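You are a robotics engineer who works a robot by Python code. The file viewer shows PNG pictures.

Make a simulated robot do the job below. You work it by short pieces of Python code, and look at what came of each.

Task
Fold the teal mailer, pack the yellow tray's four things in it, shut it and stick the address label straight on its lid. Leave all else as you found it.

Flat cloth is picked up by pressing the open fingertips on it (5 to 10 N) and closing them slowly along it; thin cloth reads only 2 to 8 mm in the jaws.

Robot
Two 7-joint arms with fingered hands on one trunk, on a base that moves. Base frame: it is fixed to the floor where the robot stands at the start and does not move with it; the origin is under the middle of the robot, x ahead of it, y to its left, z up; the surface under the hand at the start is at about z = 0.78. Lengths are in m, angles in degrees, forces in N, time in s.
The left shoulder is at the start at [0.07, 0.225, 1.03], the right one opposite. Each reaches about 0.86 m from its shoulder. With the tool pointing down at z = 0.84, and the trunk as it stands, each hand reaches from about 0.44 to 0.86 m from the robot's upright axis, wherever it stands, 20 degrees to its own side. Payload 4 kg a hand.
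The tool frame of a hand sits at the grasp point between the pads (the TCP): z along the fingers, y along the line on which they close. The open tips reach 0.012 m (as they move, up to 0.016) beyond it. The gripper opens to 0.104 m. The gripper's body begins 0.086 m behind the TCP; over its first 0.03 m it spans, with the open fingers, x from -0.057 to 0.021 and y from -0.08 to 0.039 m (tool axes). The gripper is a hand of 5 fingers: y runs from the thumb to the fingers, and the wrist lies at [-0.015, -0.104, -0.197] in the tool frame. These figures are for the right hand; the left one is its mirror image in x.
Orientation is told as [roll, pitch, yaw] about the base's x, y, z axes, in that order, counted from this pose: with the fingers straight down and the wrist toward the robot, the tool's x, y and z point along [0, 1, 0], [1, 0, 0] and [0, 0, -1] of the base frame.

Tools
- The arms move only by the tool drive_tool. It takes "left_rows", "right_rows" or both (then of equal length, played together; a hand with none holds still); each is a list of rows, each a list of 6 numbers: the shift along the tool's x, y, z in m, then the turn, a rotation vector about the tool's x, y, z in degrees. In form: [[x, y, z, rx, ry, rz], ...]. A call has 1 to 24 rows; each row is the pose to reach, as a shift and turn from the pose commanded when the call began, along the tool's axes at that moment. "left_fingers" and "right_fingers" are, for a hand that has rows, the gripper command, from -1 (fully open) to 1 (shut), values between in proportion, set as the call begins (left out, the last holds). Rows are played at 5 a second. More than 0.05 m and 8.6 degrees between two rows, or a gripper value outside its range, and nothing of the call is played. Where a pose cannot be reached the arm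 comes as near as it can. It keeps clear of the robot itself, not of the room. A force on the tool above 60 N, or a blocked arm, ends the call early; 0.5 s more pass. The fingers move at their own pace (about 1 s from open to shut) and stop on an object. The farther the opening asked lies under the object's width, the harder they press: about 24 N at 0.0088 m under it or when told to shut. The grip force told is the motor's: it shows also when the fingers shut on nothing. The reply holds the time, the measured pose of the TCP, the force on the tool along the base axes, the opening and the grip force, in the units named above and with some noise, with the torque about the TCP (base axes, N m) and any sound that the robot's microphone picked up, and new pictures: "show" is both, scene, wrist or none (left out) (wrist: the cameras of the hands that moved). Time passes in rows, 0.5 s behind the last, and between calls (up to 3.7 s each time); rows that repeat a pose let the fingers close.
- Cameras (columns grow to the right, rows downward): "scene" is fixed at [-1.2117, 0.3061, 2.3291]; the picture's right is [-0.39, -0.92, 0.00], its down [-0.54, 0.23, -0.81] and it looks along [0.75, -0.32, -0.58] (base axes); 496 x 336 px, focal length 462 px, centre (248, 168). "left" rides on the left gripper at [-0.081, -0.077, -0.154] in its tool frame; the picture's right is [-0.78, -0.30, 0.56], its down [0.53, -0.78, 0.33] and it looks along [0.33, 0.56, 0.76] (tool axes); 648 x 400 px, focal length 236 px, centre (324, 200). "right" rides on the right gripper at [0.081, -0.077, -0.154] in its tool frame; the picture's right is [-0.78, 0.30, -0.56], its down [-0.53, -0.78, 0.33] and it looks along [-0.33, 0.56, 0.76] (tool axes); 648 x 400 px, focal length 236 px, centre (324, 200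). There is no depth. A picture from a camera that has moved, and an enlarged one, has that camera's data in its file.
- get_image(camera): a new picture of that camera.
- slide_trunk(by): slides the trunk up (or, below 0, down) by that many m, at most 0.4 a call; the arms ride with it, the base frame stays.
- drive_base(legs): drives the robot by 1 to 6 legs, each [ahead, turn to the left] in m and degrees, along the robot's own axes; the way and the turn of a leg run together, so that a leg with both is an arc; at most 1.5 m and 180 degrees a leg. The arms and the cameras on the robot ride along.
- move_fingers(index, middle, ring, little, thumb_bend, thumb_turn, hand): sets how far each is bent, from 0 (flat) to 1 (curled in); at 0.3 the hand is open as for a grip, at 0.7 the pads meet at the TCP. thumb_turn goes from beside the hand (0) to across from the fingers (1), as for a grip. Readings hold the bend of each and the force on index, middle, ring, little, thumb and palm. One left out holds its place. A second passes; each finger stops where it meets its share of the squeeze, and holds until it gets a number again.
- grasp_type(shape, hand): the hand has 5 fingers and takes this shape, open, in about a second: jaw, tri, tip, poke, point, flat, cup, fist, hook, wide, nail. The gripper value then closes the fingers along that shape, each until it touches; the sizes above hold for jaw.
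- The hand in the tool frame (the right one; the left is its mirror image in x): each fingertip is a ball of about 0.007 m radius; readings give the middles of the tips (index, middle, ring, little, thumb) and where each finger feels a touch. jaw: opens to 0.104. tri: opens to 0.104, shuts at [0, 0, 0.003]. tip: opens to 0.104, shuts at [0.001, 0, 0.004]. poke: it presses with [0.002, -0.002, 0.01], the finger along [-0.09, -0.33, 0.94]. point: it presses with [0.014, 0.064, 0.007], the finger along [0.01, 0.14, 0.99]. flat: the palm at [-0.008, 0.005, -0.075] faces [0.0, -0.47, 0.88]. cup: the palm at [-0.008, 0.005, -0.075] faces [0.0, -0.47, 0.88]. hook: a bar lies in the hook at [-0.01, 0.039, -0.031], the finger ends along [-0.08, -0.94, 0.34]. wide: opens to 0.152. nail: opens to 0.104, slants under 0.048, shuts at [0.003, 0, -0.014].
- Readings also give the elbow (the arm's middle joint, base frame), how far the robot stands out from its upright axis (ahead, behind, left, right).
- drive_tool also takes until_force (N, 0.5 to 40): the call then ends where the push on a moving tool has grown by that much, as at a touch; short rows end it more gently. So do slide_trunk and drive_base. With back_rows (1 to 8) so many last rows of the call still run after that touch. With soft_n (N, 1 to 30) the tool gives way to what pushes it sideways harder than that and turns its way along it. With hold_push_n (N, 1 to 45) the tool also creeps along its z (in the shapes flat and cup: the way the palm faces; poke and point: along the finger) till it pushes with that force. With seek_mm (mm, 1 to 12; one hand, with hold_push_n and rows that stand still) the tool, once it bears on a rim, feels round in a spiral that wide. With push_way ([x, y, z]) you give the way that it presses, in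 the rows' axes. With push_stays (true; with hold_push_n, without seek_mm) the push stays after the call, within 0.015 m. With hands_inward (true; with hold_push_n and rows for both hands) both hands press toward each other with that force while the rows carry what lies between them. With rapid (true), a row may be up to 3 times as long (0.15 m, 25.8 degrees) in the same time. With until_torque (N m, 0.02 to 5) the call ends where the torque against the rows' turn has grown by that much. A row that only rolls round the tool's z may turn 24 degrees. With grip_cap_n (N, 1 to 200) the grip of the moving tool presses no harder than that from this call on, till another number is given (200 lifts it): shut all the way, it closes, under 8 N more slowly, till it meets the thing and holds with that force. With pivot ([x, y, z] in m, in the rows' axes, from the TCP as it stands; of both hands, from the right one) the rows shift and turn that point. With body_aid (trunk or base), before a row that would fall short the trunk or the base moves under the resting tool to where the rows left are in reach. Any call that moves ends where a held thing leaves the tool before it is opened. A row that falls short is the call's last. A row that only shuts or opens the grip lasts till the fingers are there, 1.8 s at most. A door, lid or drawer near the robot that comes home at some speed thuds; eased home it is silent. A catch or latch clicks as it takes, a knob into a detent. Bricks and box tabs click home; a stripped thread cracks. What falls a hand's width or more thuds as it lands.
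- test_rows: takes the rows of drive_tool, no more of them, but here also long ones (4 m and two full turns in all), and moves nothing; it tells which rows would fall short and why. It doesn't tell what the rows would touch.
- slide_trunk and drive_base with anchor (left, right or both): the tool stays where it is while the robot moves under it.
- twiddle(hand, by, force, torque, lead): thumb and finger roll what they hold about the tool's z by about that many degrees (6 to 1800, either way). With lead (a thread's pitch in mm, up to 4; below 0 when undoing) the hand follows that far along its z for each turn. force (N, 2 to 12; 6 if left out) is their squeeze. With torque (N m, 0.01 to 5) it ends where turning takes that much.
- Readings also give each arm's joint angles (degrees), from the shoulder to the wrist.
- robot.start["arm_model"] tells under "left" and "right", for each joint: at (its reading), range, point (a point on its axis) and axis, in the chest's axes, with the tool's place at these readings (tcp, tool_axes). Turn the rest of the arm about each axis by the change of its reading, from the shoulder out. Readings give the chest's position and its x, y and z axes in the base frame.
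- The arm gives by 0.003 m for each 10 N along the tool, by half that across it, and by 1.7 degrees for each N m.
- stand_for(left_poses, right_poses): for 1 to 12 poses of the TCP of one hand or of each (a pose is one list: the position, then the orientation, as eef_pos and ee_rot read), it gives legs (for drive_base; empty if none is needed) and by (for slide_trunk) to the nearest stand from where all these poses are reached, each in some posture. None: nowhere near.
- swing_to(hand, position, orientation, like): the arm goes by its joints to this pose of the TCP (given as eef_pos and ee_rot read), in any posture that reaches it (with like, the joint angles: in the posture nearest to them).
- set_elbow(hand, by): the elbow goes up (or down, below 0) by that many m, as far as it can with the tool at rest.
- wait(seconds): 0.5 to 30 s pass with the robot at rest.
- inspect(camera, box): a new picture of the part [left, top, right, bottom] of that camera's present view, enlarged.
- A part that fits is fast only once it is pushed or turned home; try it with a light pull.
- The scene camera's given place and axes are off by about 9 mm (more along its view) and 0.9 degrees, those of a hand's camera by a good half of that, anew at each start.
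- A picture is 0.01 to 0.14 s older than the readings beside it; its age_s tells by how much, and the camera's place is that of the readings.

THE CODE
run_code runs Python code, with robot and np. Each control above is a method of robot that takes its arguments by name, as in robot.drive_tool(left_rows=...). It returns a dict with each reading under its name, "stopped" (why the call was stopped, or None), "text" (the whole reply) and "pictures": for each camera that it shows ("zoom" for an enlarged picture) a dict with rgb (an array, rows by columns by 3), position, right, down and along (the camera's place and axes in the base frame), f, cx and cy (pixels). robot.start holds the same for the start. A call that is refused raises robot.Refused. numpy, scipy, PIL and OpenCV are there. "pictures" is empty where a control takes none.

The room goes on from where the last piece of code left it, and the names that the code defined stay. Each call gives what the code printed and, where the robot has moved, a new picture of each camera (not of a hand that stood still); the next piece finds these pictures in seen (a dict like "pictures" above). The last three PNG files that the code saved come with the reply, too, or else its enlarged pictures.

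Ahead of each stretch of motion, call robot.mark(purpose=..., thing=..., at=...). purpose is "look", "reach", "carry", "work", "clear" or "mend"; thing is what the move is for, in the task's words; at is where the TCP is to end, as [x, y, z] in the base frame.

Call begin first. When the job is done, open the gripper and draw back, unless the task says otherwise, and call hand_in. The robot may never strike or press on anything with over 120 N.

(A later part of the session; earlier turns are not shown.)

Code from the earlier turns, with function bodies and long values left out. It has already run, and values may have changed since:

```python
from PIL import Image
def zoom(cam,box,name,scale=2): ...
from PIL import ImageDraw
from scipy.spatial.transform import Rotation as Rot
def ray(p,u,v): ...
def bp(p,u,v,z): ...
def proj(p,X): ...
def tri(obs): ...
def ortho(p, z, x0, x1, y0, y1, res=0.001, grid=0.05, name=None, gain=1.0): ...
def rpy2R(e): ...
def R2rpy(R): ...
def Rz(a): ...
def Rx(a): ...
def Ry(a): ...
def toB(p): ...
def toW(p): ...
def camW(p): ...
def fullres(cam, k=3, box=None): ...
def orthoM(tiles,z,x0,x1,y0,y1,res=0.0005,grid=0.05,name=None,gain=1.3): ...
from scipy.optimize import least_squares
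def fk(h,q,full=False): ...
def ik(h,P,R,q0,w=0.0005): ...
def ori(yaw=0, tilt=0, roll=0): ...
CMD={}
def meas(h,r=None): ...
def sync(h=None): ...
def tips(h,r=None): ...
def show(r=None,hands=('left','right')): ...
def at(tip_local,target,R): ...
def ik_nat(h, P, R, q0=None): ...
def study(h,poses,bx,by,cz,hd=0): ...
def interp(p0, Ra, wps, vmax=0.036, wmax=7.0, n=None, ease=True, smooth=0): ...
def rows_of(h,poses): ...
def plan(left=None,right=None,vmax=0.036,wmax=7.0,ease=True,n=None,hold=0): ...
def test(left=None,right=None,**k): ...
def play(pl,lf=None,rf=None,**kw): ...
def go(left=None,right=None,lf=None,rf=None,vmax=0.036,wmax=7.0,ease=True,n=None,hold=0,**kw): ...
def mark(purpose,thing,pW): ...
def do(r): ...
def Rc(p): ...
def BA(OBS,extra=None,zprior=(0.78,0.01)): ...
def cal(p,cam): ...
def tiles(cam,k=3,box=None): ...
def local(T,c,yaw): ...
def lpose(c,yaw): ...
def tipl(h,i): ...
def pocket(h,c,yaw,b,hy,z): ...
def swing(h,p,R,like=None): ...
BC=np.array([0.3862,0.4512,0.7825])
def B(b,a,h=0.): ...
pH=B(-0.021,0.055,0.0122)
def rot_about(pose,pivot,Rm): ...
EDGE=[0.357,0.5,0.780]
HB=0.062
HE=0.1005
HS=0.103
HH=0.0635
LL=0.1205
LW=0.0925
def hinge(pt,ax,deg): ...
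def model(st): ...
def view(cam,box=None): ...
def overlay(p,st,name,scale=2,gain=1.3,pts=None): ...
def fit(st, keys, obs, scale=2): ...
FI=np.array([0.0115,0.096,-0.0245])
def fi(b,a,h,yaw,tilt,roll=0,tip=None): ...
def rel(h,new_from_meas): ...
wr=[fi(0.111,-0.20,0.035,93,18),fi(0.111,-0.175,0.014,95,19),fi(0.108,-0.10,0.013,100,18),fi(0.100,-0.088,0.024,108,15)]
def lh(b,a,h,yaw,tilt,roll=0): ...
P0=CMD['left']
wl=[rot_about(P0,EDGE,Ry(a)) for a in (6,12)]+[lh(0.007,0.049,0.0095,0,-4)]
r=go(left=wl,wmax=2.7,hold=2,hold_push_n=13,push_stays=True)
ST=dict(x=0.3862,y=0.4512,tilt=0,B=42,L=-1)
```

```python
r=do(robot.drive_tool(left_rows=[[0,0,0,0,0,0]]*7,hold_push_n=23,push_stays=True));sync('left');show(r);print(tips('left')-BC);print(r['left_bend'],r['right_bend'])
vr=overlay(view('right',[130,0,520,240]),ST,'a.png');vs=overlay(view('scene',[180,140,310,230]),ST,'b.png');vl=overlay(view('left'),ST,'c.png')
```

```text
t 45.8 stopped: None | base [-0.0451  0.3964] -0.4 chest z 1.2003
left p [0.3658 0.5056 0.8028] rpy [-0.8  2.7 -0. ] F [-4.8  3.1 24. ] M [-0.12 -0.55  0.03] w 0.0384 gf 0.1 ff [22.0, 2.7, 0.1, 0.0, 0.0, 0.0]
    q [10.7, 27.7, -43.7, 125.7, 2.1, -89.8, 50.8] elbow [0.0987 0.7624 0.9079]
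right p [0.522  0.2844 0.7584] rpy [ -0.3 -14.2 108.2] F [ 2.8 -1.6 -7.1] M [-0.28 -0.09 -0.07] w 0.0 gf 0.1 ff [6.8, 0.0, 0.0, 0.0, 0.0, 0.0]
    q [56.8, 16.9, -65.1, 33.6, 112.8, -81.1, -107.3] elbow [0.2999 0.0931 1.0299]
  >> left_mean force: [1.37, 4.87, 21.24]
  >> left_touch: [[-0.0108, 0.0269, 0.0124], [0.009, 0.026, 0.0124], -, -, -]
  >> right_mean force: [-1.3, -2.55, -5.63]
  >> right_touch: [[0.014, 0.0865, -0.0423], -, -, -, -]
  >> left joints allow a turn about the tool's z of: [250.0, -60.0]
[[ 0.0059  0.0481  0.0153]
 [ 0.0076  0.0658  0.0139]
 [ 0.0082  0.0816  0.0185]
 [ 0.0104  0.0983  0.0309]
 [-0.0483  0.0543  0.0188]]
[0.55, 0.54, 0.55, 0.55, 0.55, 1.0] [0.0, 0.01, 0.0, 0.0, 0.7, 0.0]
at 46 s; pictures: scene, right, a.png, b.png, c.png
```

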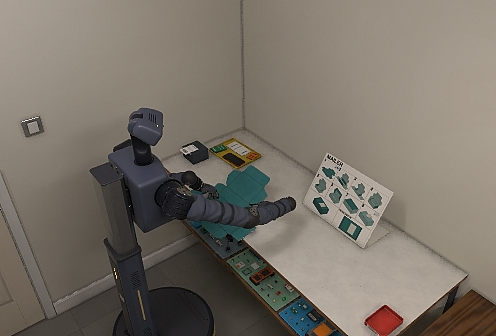

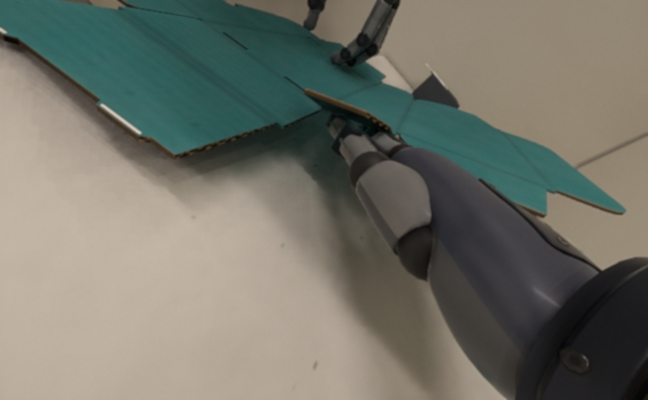

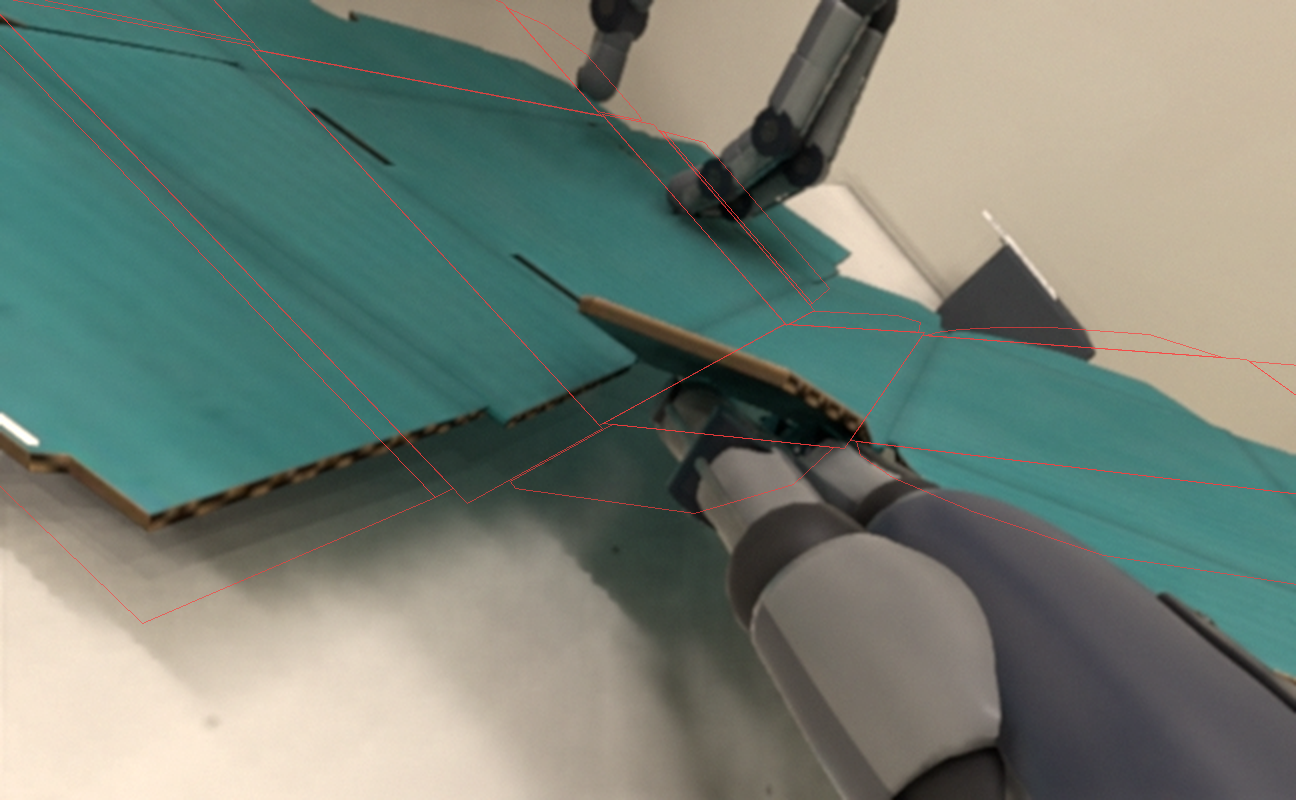

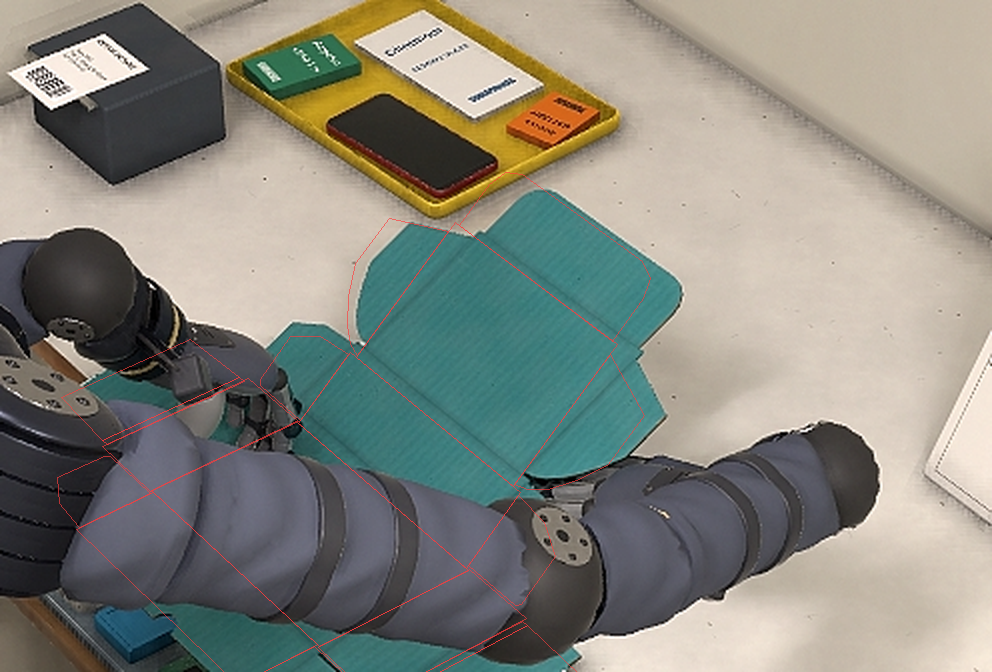

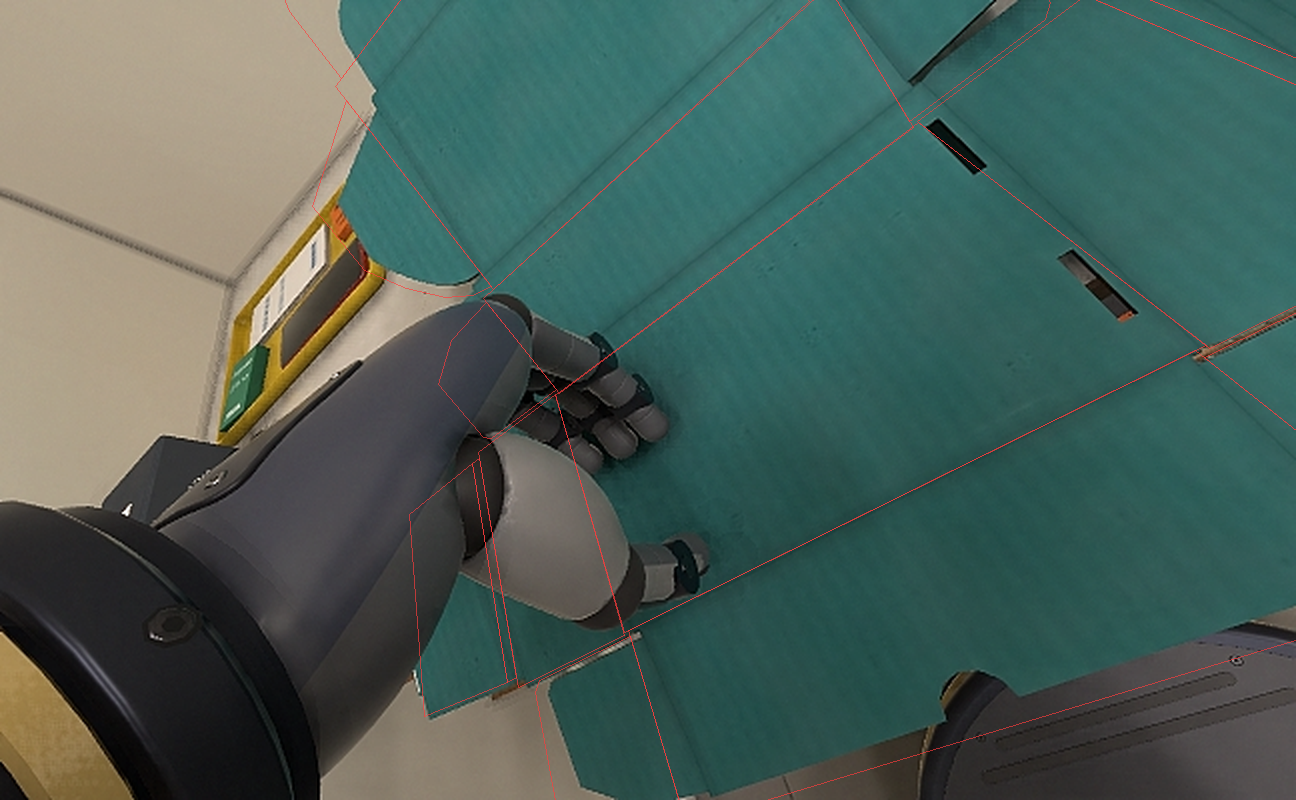

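```python
_model=model
def model(st):
    P,T=_model(st)
    sl=np.array([[-.0324,-.097,.00125,1],[.0324,-.097,.00125,1],[-.0324,.097,.00125,1],[.0324,.097,.00125,1]])
    M=hinge([0,0.55,0.78],[-1,0,0],st.get('roll',0.))
    P={k:(np.c_[v,np.ones(len(v))]@M.T)[:,:3] for k,v in P.items()};T={k:M@v for k,v in T.items()}
    P['slots']=(sl[[0,1,3,2]]@T['base'].T)[:,:3]   # FR,BR,BL,FL
    return P,T
ST.update(tilt=11,B=20)
ST=fit(ST,['x','y','yaw','tilt','roll','B','L','Or','Br'],[(vl,'slots',0,1098,285),(vl,'slots',1,956,147),(vl,'Fl',0,640,637),(vl,'Fr',0,1196,359),(vl,'Br',0,912,82),
  (vr,'slots',0,352,136),(vr,'Ir',2,150,522),(vr,'Or',2,507,422),(vr,'Br',4,590,304),(vs,'Wl',2,412,223),(vs,'Wr',2,666,416),(vs,'Bl',3,293,323)])
overlay(vr,ST,'a.png');overlay(vs,ST,'b.png');_=overlay(vl,ST,'c.png')
```

```text
{'x': 0.386, 'y': 0.4503, 'tilt': 12.4, 'B': 14.1, 'L': 2.2, 'yaw': -0.2, 'roll': 0.3, 'Or': -0.5, 'Br': 21.3} res [ 1.1 -0.1  3.1 -2.2  1.6 -4.4  1.5  6.3 -0.3  0.5  0.9  0.3  2.8  0.  -0.4  0.6 -1.2 -0.4 -0.5 -0.6 -0.3  1.2  3.6  1.2]
at 46 s; pictures: a.png, b.png, c.png
```

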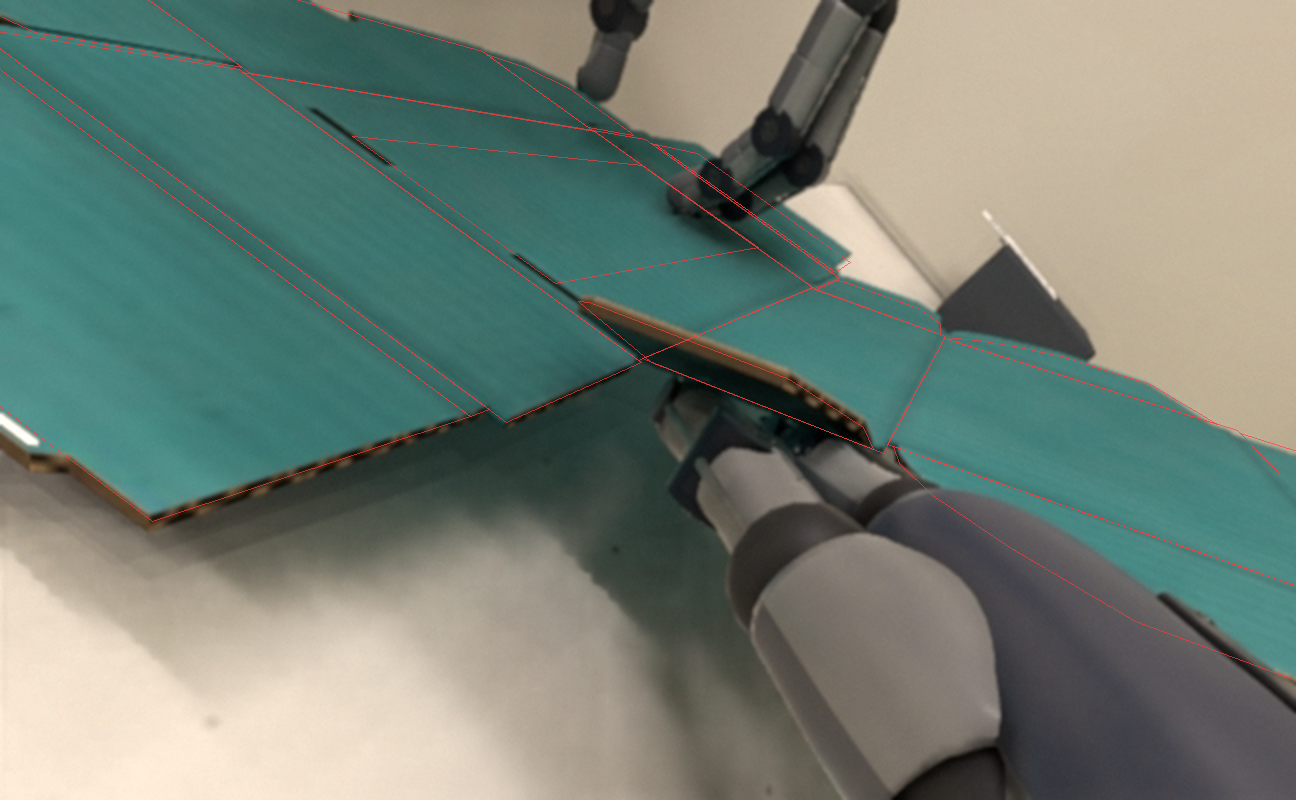

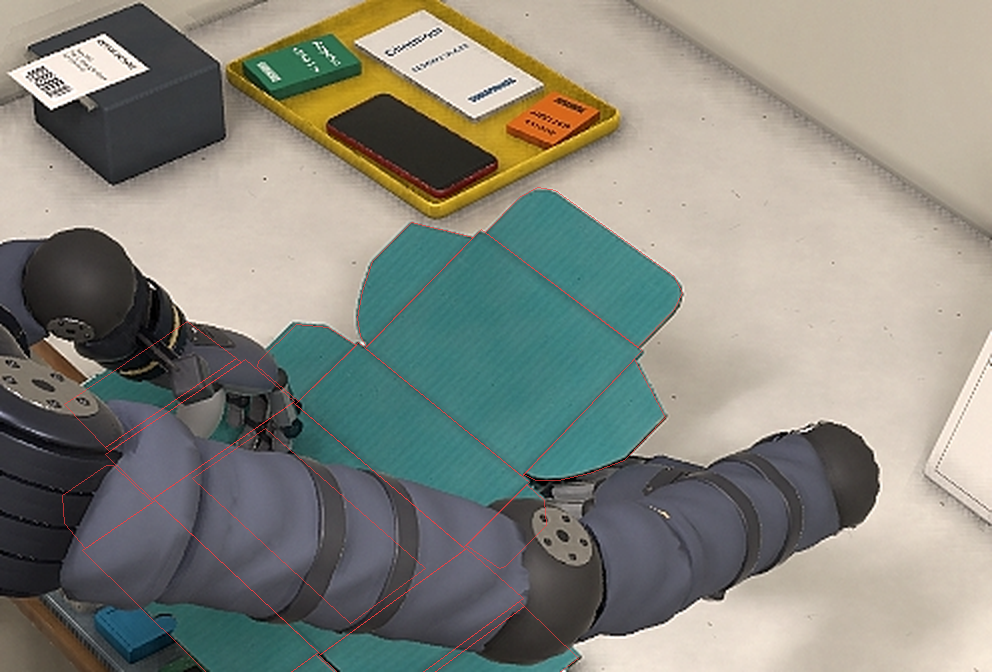

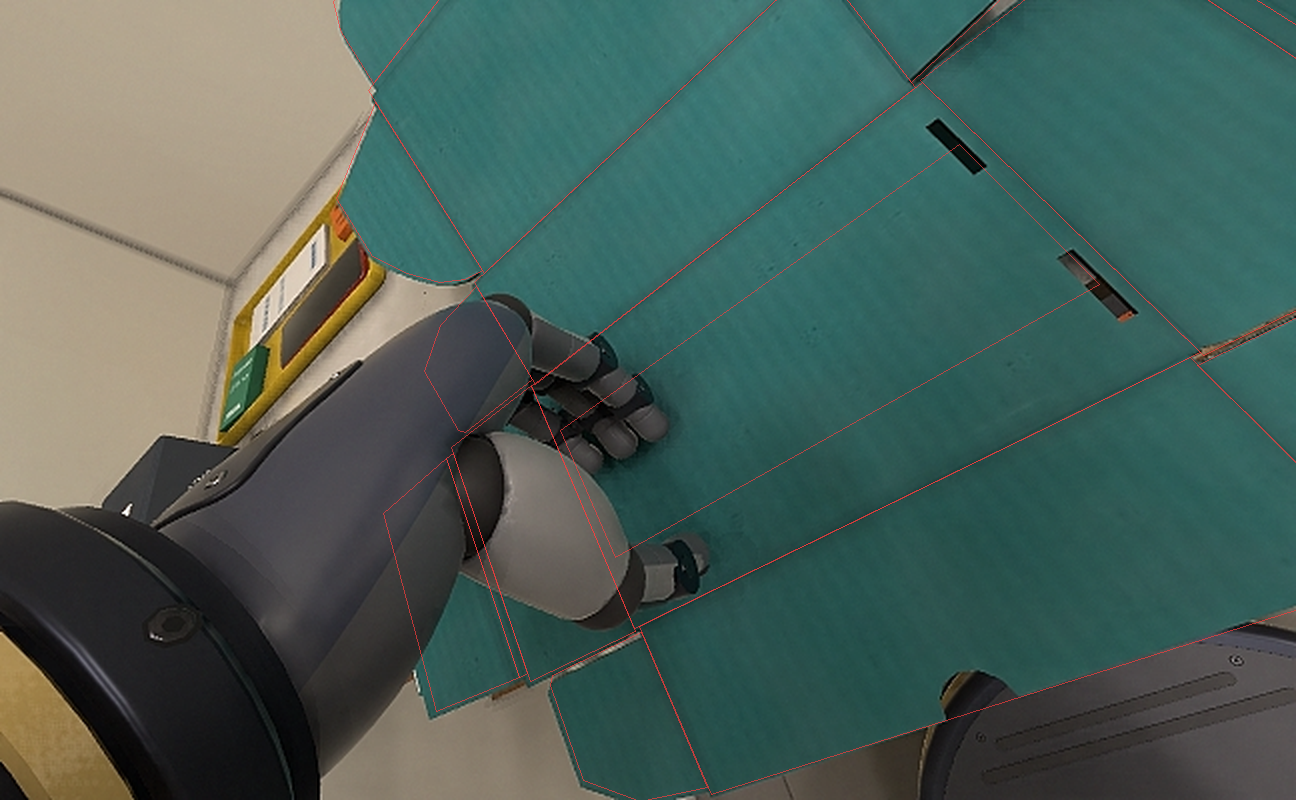

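```python
BC=np.array([0.386,0.4505,0.7825])
r=do(robot.drive_tool(left_rows=[[0,0,0,0,0,0]]*2,hold_push_n=27,push_stays=True));sync()
def backarc(th,rho,a,yaw,tilt,roll):
    t=np.radians(th);o=0.0095
    return fi(HB+rho*np.cos(t)+o*np.sin(t),a,-0.0012+rho*np.sin(t)-o*np.cos(t),yaw,tilt,roll)
wr=[backarc(38,0.068,-0.085,102,17,-5),backarc(48,0.072,-0.080,103,18,-10),backarc(60,0.072,-0.078,107,18,-12)]
test(right=wr,vmax=0.008,wmax=3)
mark('work','teal mailer',wr[-1][0])
r=go(right=wr,vmax=0.008,wmax=3,hold=2);show(r);print(tips('left')-BC);print(tips('right')-BC)
ST.update(tilt=0,roll=0,B=60,L=0,Br=20,Or=0)
vr=overlay(view('right',[130,0,520,240]),ST,'a.png');vs=overlay(view('scene',[180,140,310,230]),ST,'b.png');vl=overlay(view('left'),ST,'c.png')
```

```text
8 rows: every row is in reach
right fingertips at the last pose, as now bent (base frame): [[0.484, -0.384, 0.841], [0.504, -0.399, 0.838], [0.507, -0.421, 0.849], [0.498, -0.452, 0.858], [0.431, -0.383, 0.844]]
t 49.3 stopped: None | base [-0.0451  0.3964] -0.4 chest z 1.2004
left p [0.3668 0.5064 0.7961] rpy [-0.8  2.5  0.3] F [-2.8  4.8 25.3] M [-0.15 -0.73  0.15] w 0.0405 gf 0.0 ff [24.8, 0.6, 0.1, 0.0, 0.0, 0.0]
    q [9.9, 27.7, -44.0, 124.6, 1.1, -87.9, 51.3] elbow [0.0924 0.7638 0.9111]
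right p [0.5387 0.2997 0.7922] rpy [-12.5 -18.3 110.8] F [ 2.9  0.1 -0.7] M [ 0.02  0.15 -0.08] w 0.0 gf 0.0 ff [1.8, 0.0, 0.1, 0.0, 0.9, 0.0]
    q [54.4, 23.0, -61.9, 46.7, 116.7, -74.2, -110.1] elbow [0.2838 0.0567 1.0269]
  >> left_mean force: [3.38, 4.33, 25.9]
  >> left_touch: [[-0.0099, 0.0311, 0.012], [0.0116, 0.0257, 0.0116], -, -, -]
  >> right_mean force: [0.3, -2.77, -0.82]
  >> right_touch: [[0.0173, 0.0882, -0.0418], -, -, -, [0.0454, 0.06, -0.0394]]
  >> right joints allow a turn about the tool's z of: [60.0, -70.0]
[[ 0.0098  0.0498  0.0081]
 [ 0.007   0.0669  0.0086]
 [ 0.0092  0.0832  0.0119]
 [ 0.0112  0.0999  0.0243]
 [-0.0471  0.0556  0.012 ]]
[[ 0.1069 -0.0767  0.0623]
 [ 0.1264 -0.0614  0.0574]
 [ 0.1476 -0.0647  0.069 ]
 [ 0.1757 -0.0818  0.0778]
 [ 0.0926 -0.1282  0.0634]]
at 50 s; pictures: scene, right, left, a.png, b.png, c.png
```

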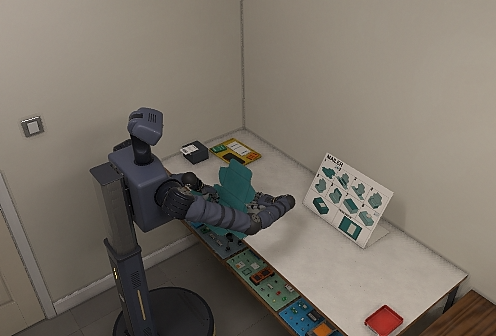

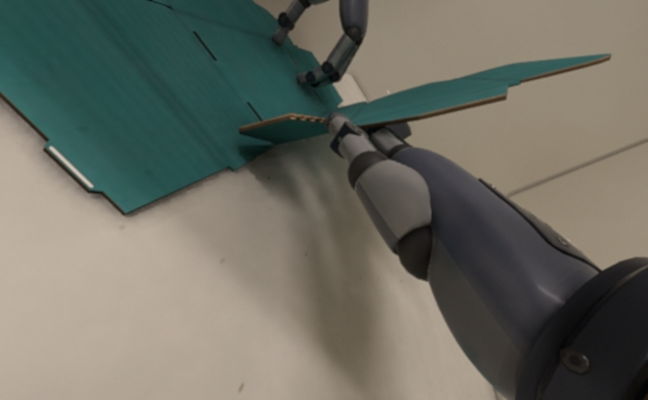

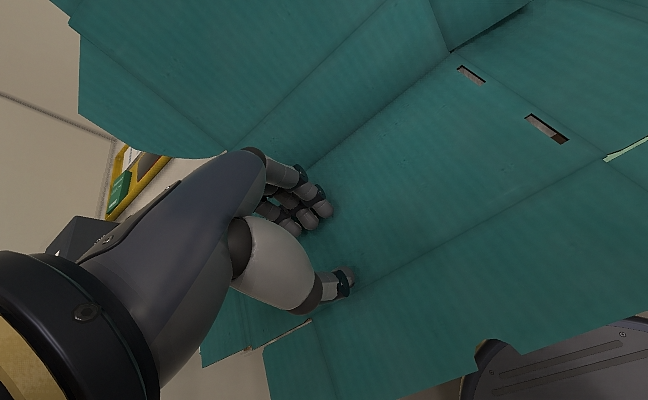

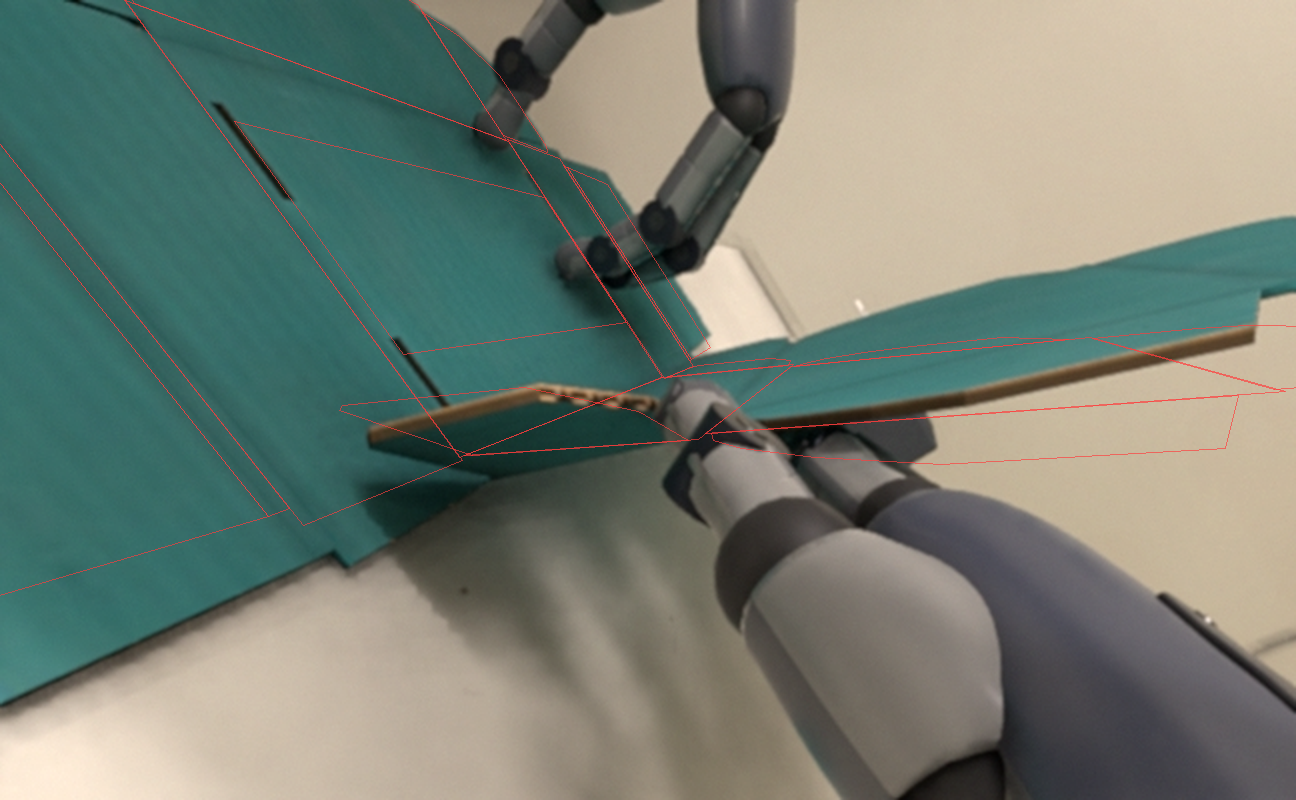

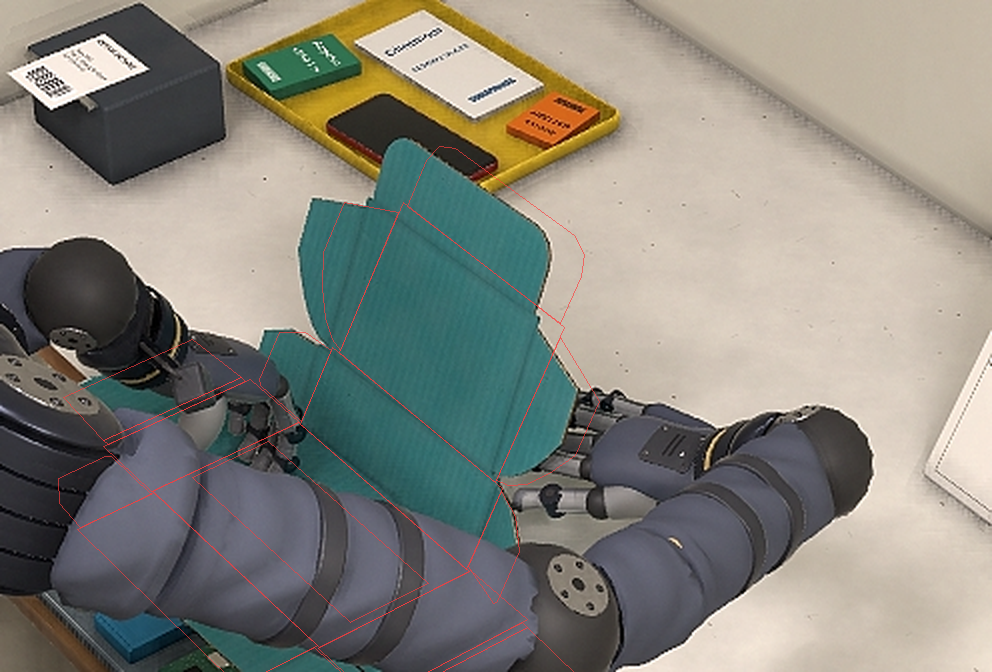

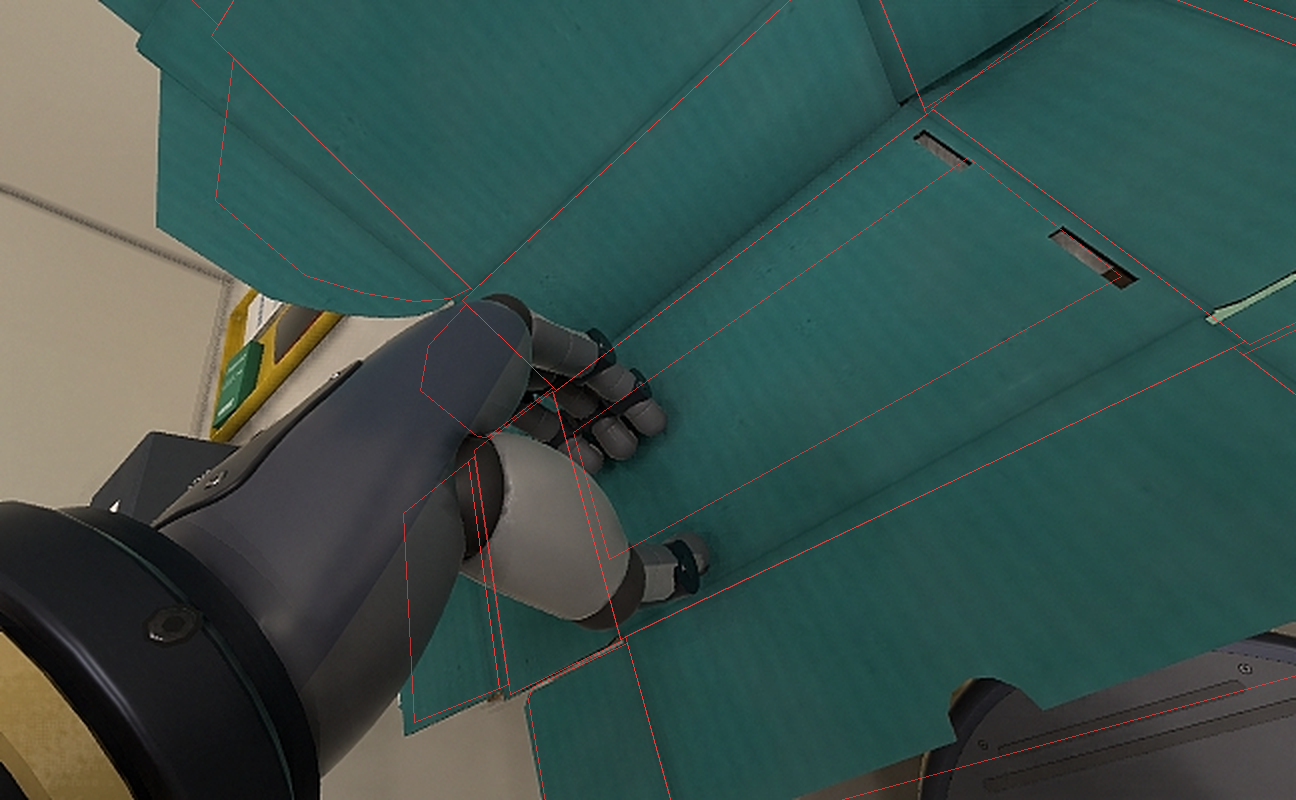

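```python
ST=fit(ST,['x','y','yaw','B','L','Br','Wr'],[(vl,'slots',0,1094,257),(vl,'slots',1,942,150),(vl,'Fl',0,623,637),(vl,'Fr',0,1210,320),(vl,'Br',0,902,103),(vl,'Wl',3,157,226),(vl,'Wl',2,160,70),
  (vr,'slots',0,252,150),(vr,'Or',2,347,568),(vr,'Br',4,370,436),(vr,'Br',3,541,387),(vr,'Wr',2,1254,333),(vr,'Wr',3,968,396),(vs,'Wl',2,314,199),(vs,'Bl',3,266,330)])
_=overlay(vr,ST,'a.png');_=overlay(vl,ST,'c.png')
```

```text
{'x': 0.3986, 'y': 0.4512, 'tilt': 0, 'B': 70.9, 'L': -1.7, 'yaw': -1.4, 'roll': 0, 'Or': 0, 'Br': 20.3, 'Wr': -2.0} res [ -8.9  -0.3   6.6  -6.6 -10.8 -29.6 -16.5   9.8   7.3  -7.7 128.2  42.   16.7 122.1  16.5  12.4 -12.9  -2.9 -13.2   6.2 -15.2  -1.   20.   -3.4  -2.3   4.9
  21.2  -4.4  22.7  -5. ]
at 50 s; pictures: a.png, c.png
```

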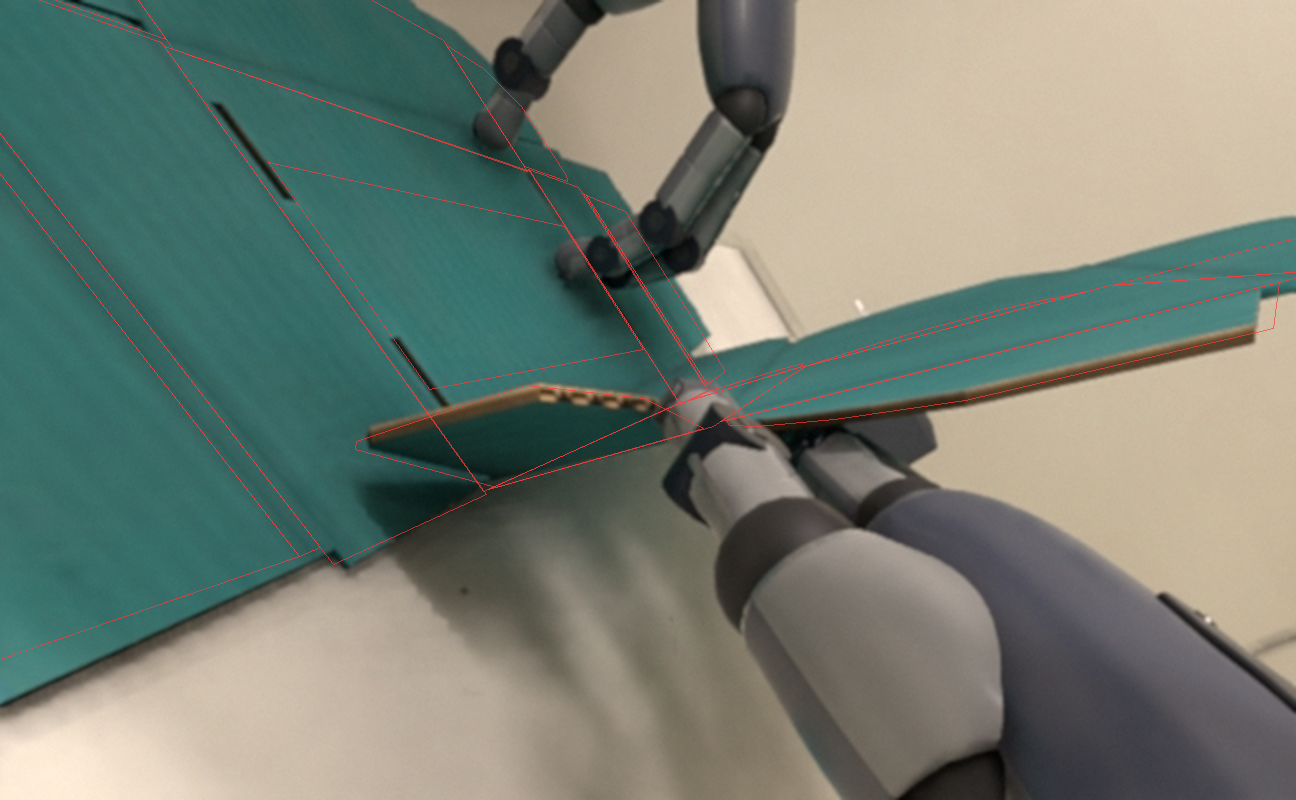

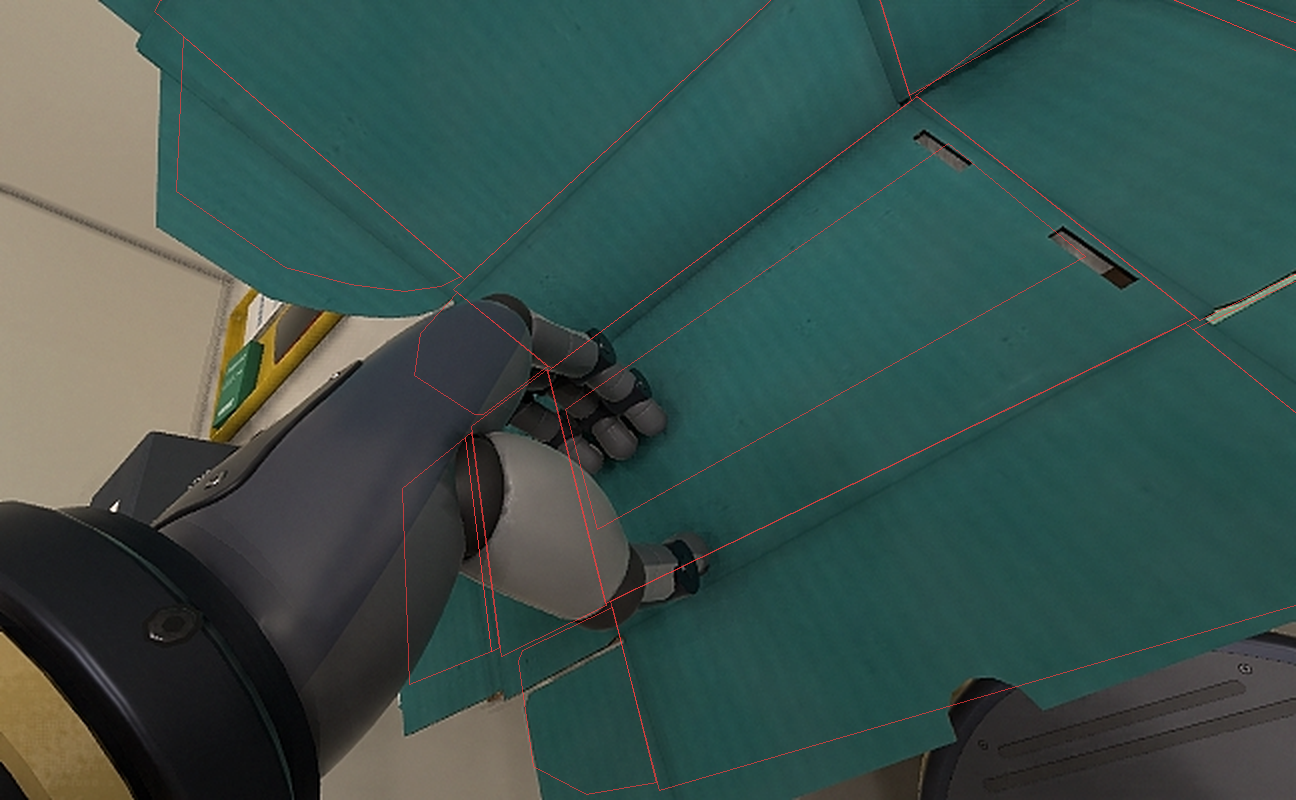

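```python
ST=fit(ST,['x','y','yaw','B','L','Br','Wr'],[(vl,'slots',0,1094,257),(vl,'slots',1,942,150),(vl,'Fl',0,623,637),(vl,'Fr',0,1210,320),(vl,'Br',0,902,103),(vl,'Wl',2,157,226),(vl,'Wl',1,160,70),
  (vr,'slots',0,252,150),(vr,'Or',2,347,568),(vr,'Br',4,370,436),(vr,'Br',3,541,387),(vr,'Wr',2,1254,333),(vr,'Wr',3,968,396),(vs,'Wl',2,314,199),(vs,'Bl',3,266,330)])
_=overlay(vr,ST,'a.png');_=overlay(vl,ST,'c.png')
```

```text
{'x': 0.3913, 'y': 0.4516, 'tilt': 0, 'B': 70.1, 'L': -0.2, 'yaw': 1.8, 'roll': 0, 'Or': 0, 'Br': 21.6, 'Wr': -1.9} res [ 1.2  0.8  4.   0.3  4.6  0.7  3.6  7.4  0.4  1.5  2.7  1.4  4.5 -0.4  7.4  4.6  5.8 -1.  -0.5  2.3 -1.8 -1.7  3.2 -3.9 -2.4  5.  -2.4 -0.9  1.6  0.2]
at 50 s; pictures: a.png, c.png
```

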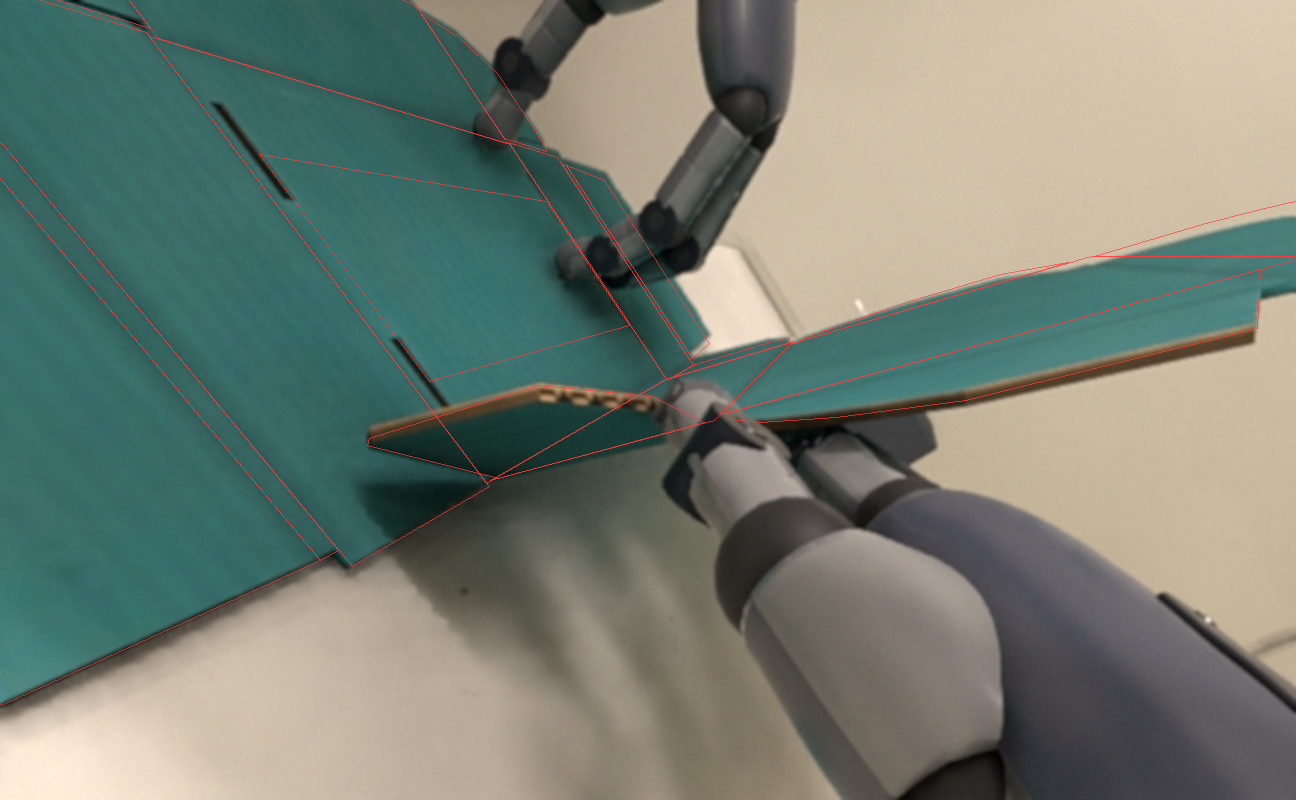

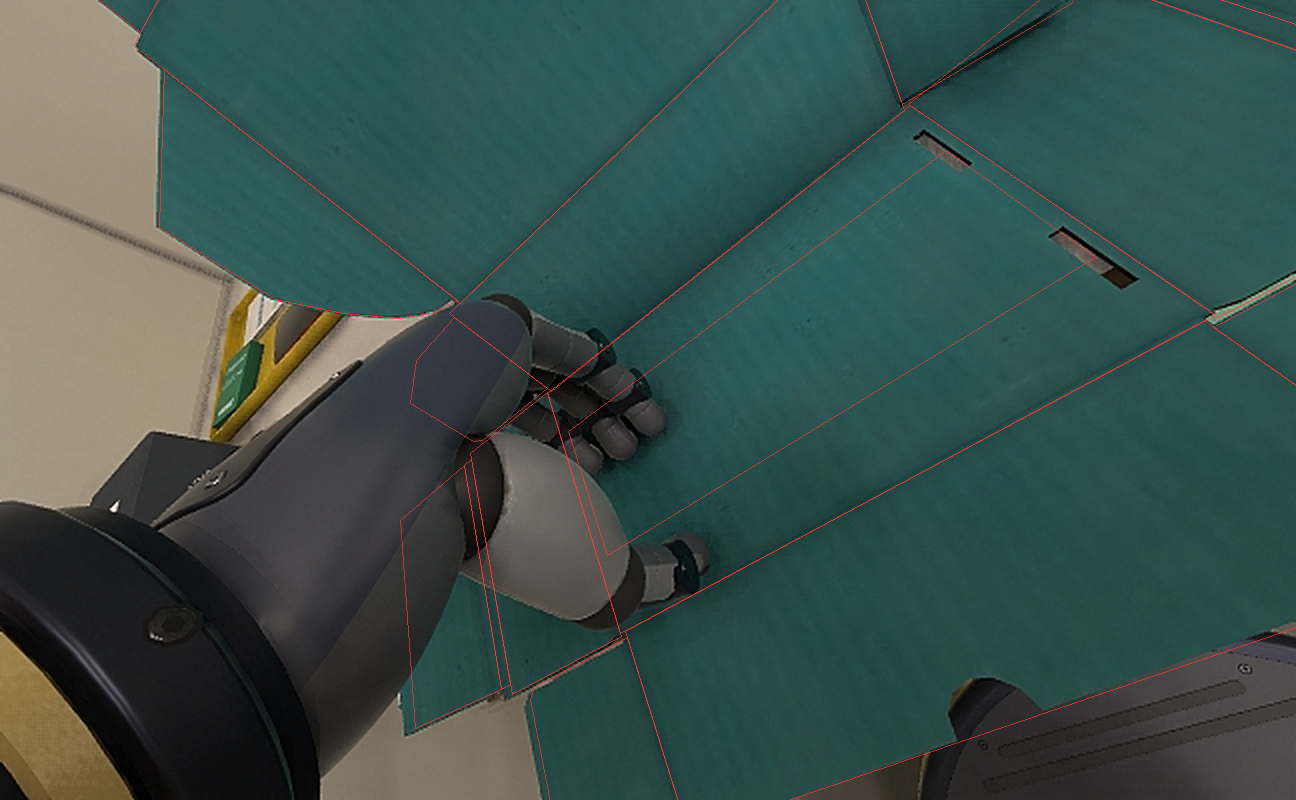

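```python
def B(b,a,h=0.): return np.array([ST['x'],ST['y'],0.7825])+Rz(ST['yaw'])@np.array([b,a,h])
def toL(P): return (np.asarray(P)-np.array([ST['x'],ST['y'],0.7825]))@Rz(ST['yaw'])
def fi(b,a,h,yaw,tilt,roll=0,tip=None):
    R=ori(yaw+ST['yaw'],tilt,roll);return B(b,a,h)-R@(FI if tip is None else tip),R
def backarc(th,rho,a,yaw,tilt,roll,o=0.011):
    t=np.radians(th)
    return fi(HB+rho*np.cos(t)+o*np.sin(t),a,-0.0012+rho*np.sin(t)-o*np.cos(t),yaw,tilt,roll)
print(toL(tips('right')))
wr=[backarc(80,0.073,-0.078,111,18,-10),backarc(90,0.073,-0.078,115,18,-8),backarc(99,0.072,-0.078,117,18,-8)]
test(right=wr,vmax=0.008,wmax=3)
mark('work','teal mailer',wr[-1][0])
r=go(right=wr,vmax=0.008,wmax=3,hold=2);show(r);print(toL(tips('right')))
ST.update(B=99)
vr=overlay(view('right',[130,0,520,240]),ST,'a.png');vs=overlay(view('scene',[180,140,310,230]),ST,'b.png');vl=overlay(view('left'),ST,'c.png')
```

```text
[[ 0.0991 -0.081   0.0623]
 [ 0.1191 -0.0663  0.0574]
 [ 0.1402 -0.0702  0.069 ]
 [ 0.1677 -0.0882  0.0778]
 [ 0.0832 -0.132   0.0634]]
6 rows: every row is in reach
right fingertips at the last pose, as now bent (base frame): [[0.477, -0.349, 0.855], [0.5, -0.358, 0.853], [0.508, -0.379, 0.862], [0.505, -0.412, 0.869], [0.425, -0.357, 0.861]]
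t 52.0 stopped: None | base [-0.0451  0.3964] -0.4 chest z 1.2004
left p [0.3681 0.5049 0.7961] rpy [-0.8  2.2  0.3] F [ 0.4  3.4 27.1] M [-0.16 -0.77  0.13] w 0.0389 gf 0.0 ff [21.3, 5.0, 0.1, 0.1, 0.1, 0.0]
    q [10.0, 27.7, -44.0, 124.5, 1.0, -87.8, 51.2] elbow [0.0936 0.7609 0.9071]
right p [0.513  0.3105 0.8055] rpy [ -8.3 -18.5 120.9] F [ 2.3  0.2 -0.5] M [-0.07  0.11 -0.16] w 0.0 gf 0.0 ff [2.0, 0.0, 0.0, 0.1, 0.1, 0.0]
    q [57.7, 19.1, -64.1, 42.9, 115.5, -85.1, -111.8] elbow [0.2981 0.0795 1.0349]
  >> left_mean force: [2.97, 0.56, 26.23]
  >> left_touch: [[-0.0098, 0.0293, 0.0121], [0.0102, 0.0263, 0.0123], -, -, -]
  >> right_mean force: [1.39, -1.77, -0.25]
  >> right_touch: [[0.0153, 0.1054, -0.0268], -, -, -, -]
  >> right joints allow a turn about the tool's z of: [70.0, -60.0]
[[ 0.061  -0.0784  0.0791]
 [ 0.0795 -0.0609  0.0717]
 [ 0.1014 -0.059   0.0807]
 [ 0.1325 -0.0709  0.088 ]
 [ 0.0567 -0.1331  0.0795]]
at 52 s; pictures: scene, right, a.png, b.png, c.png
```

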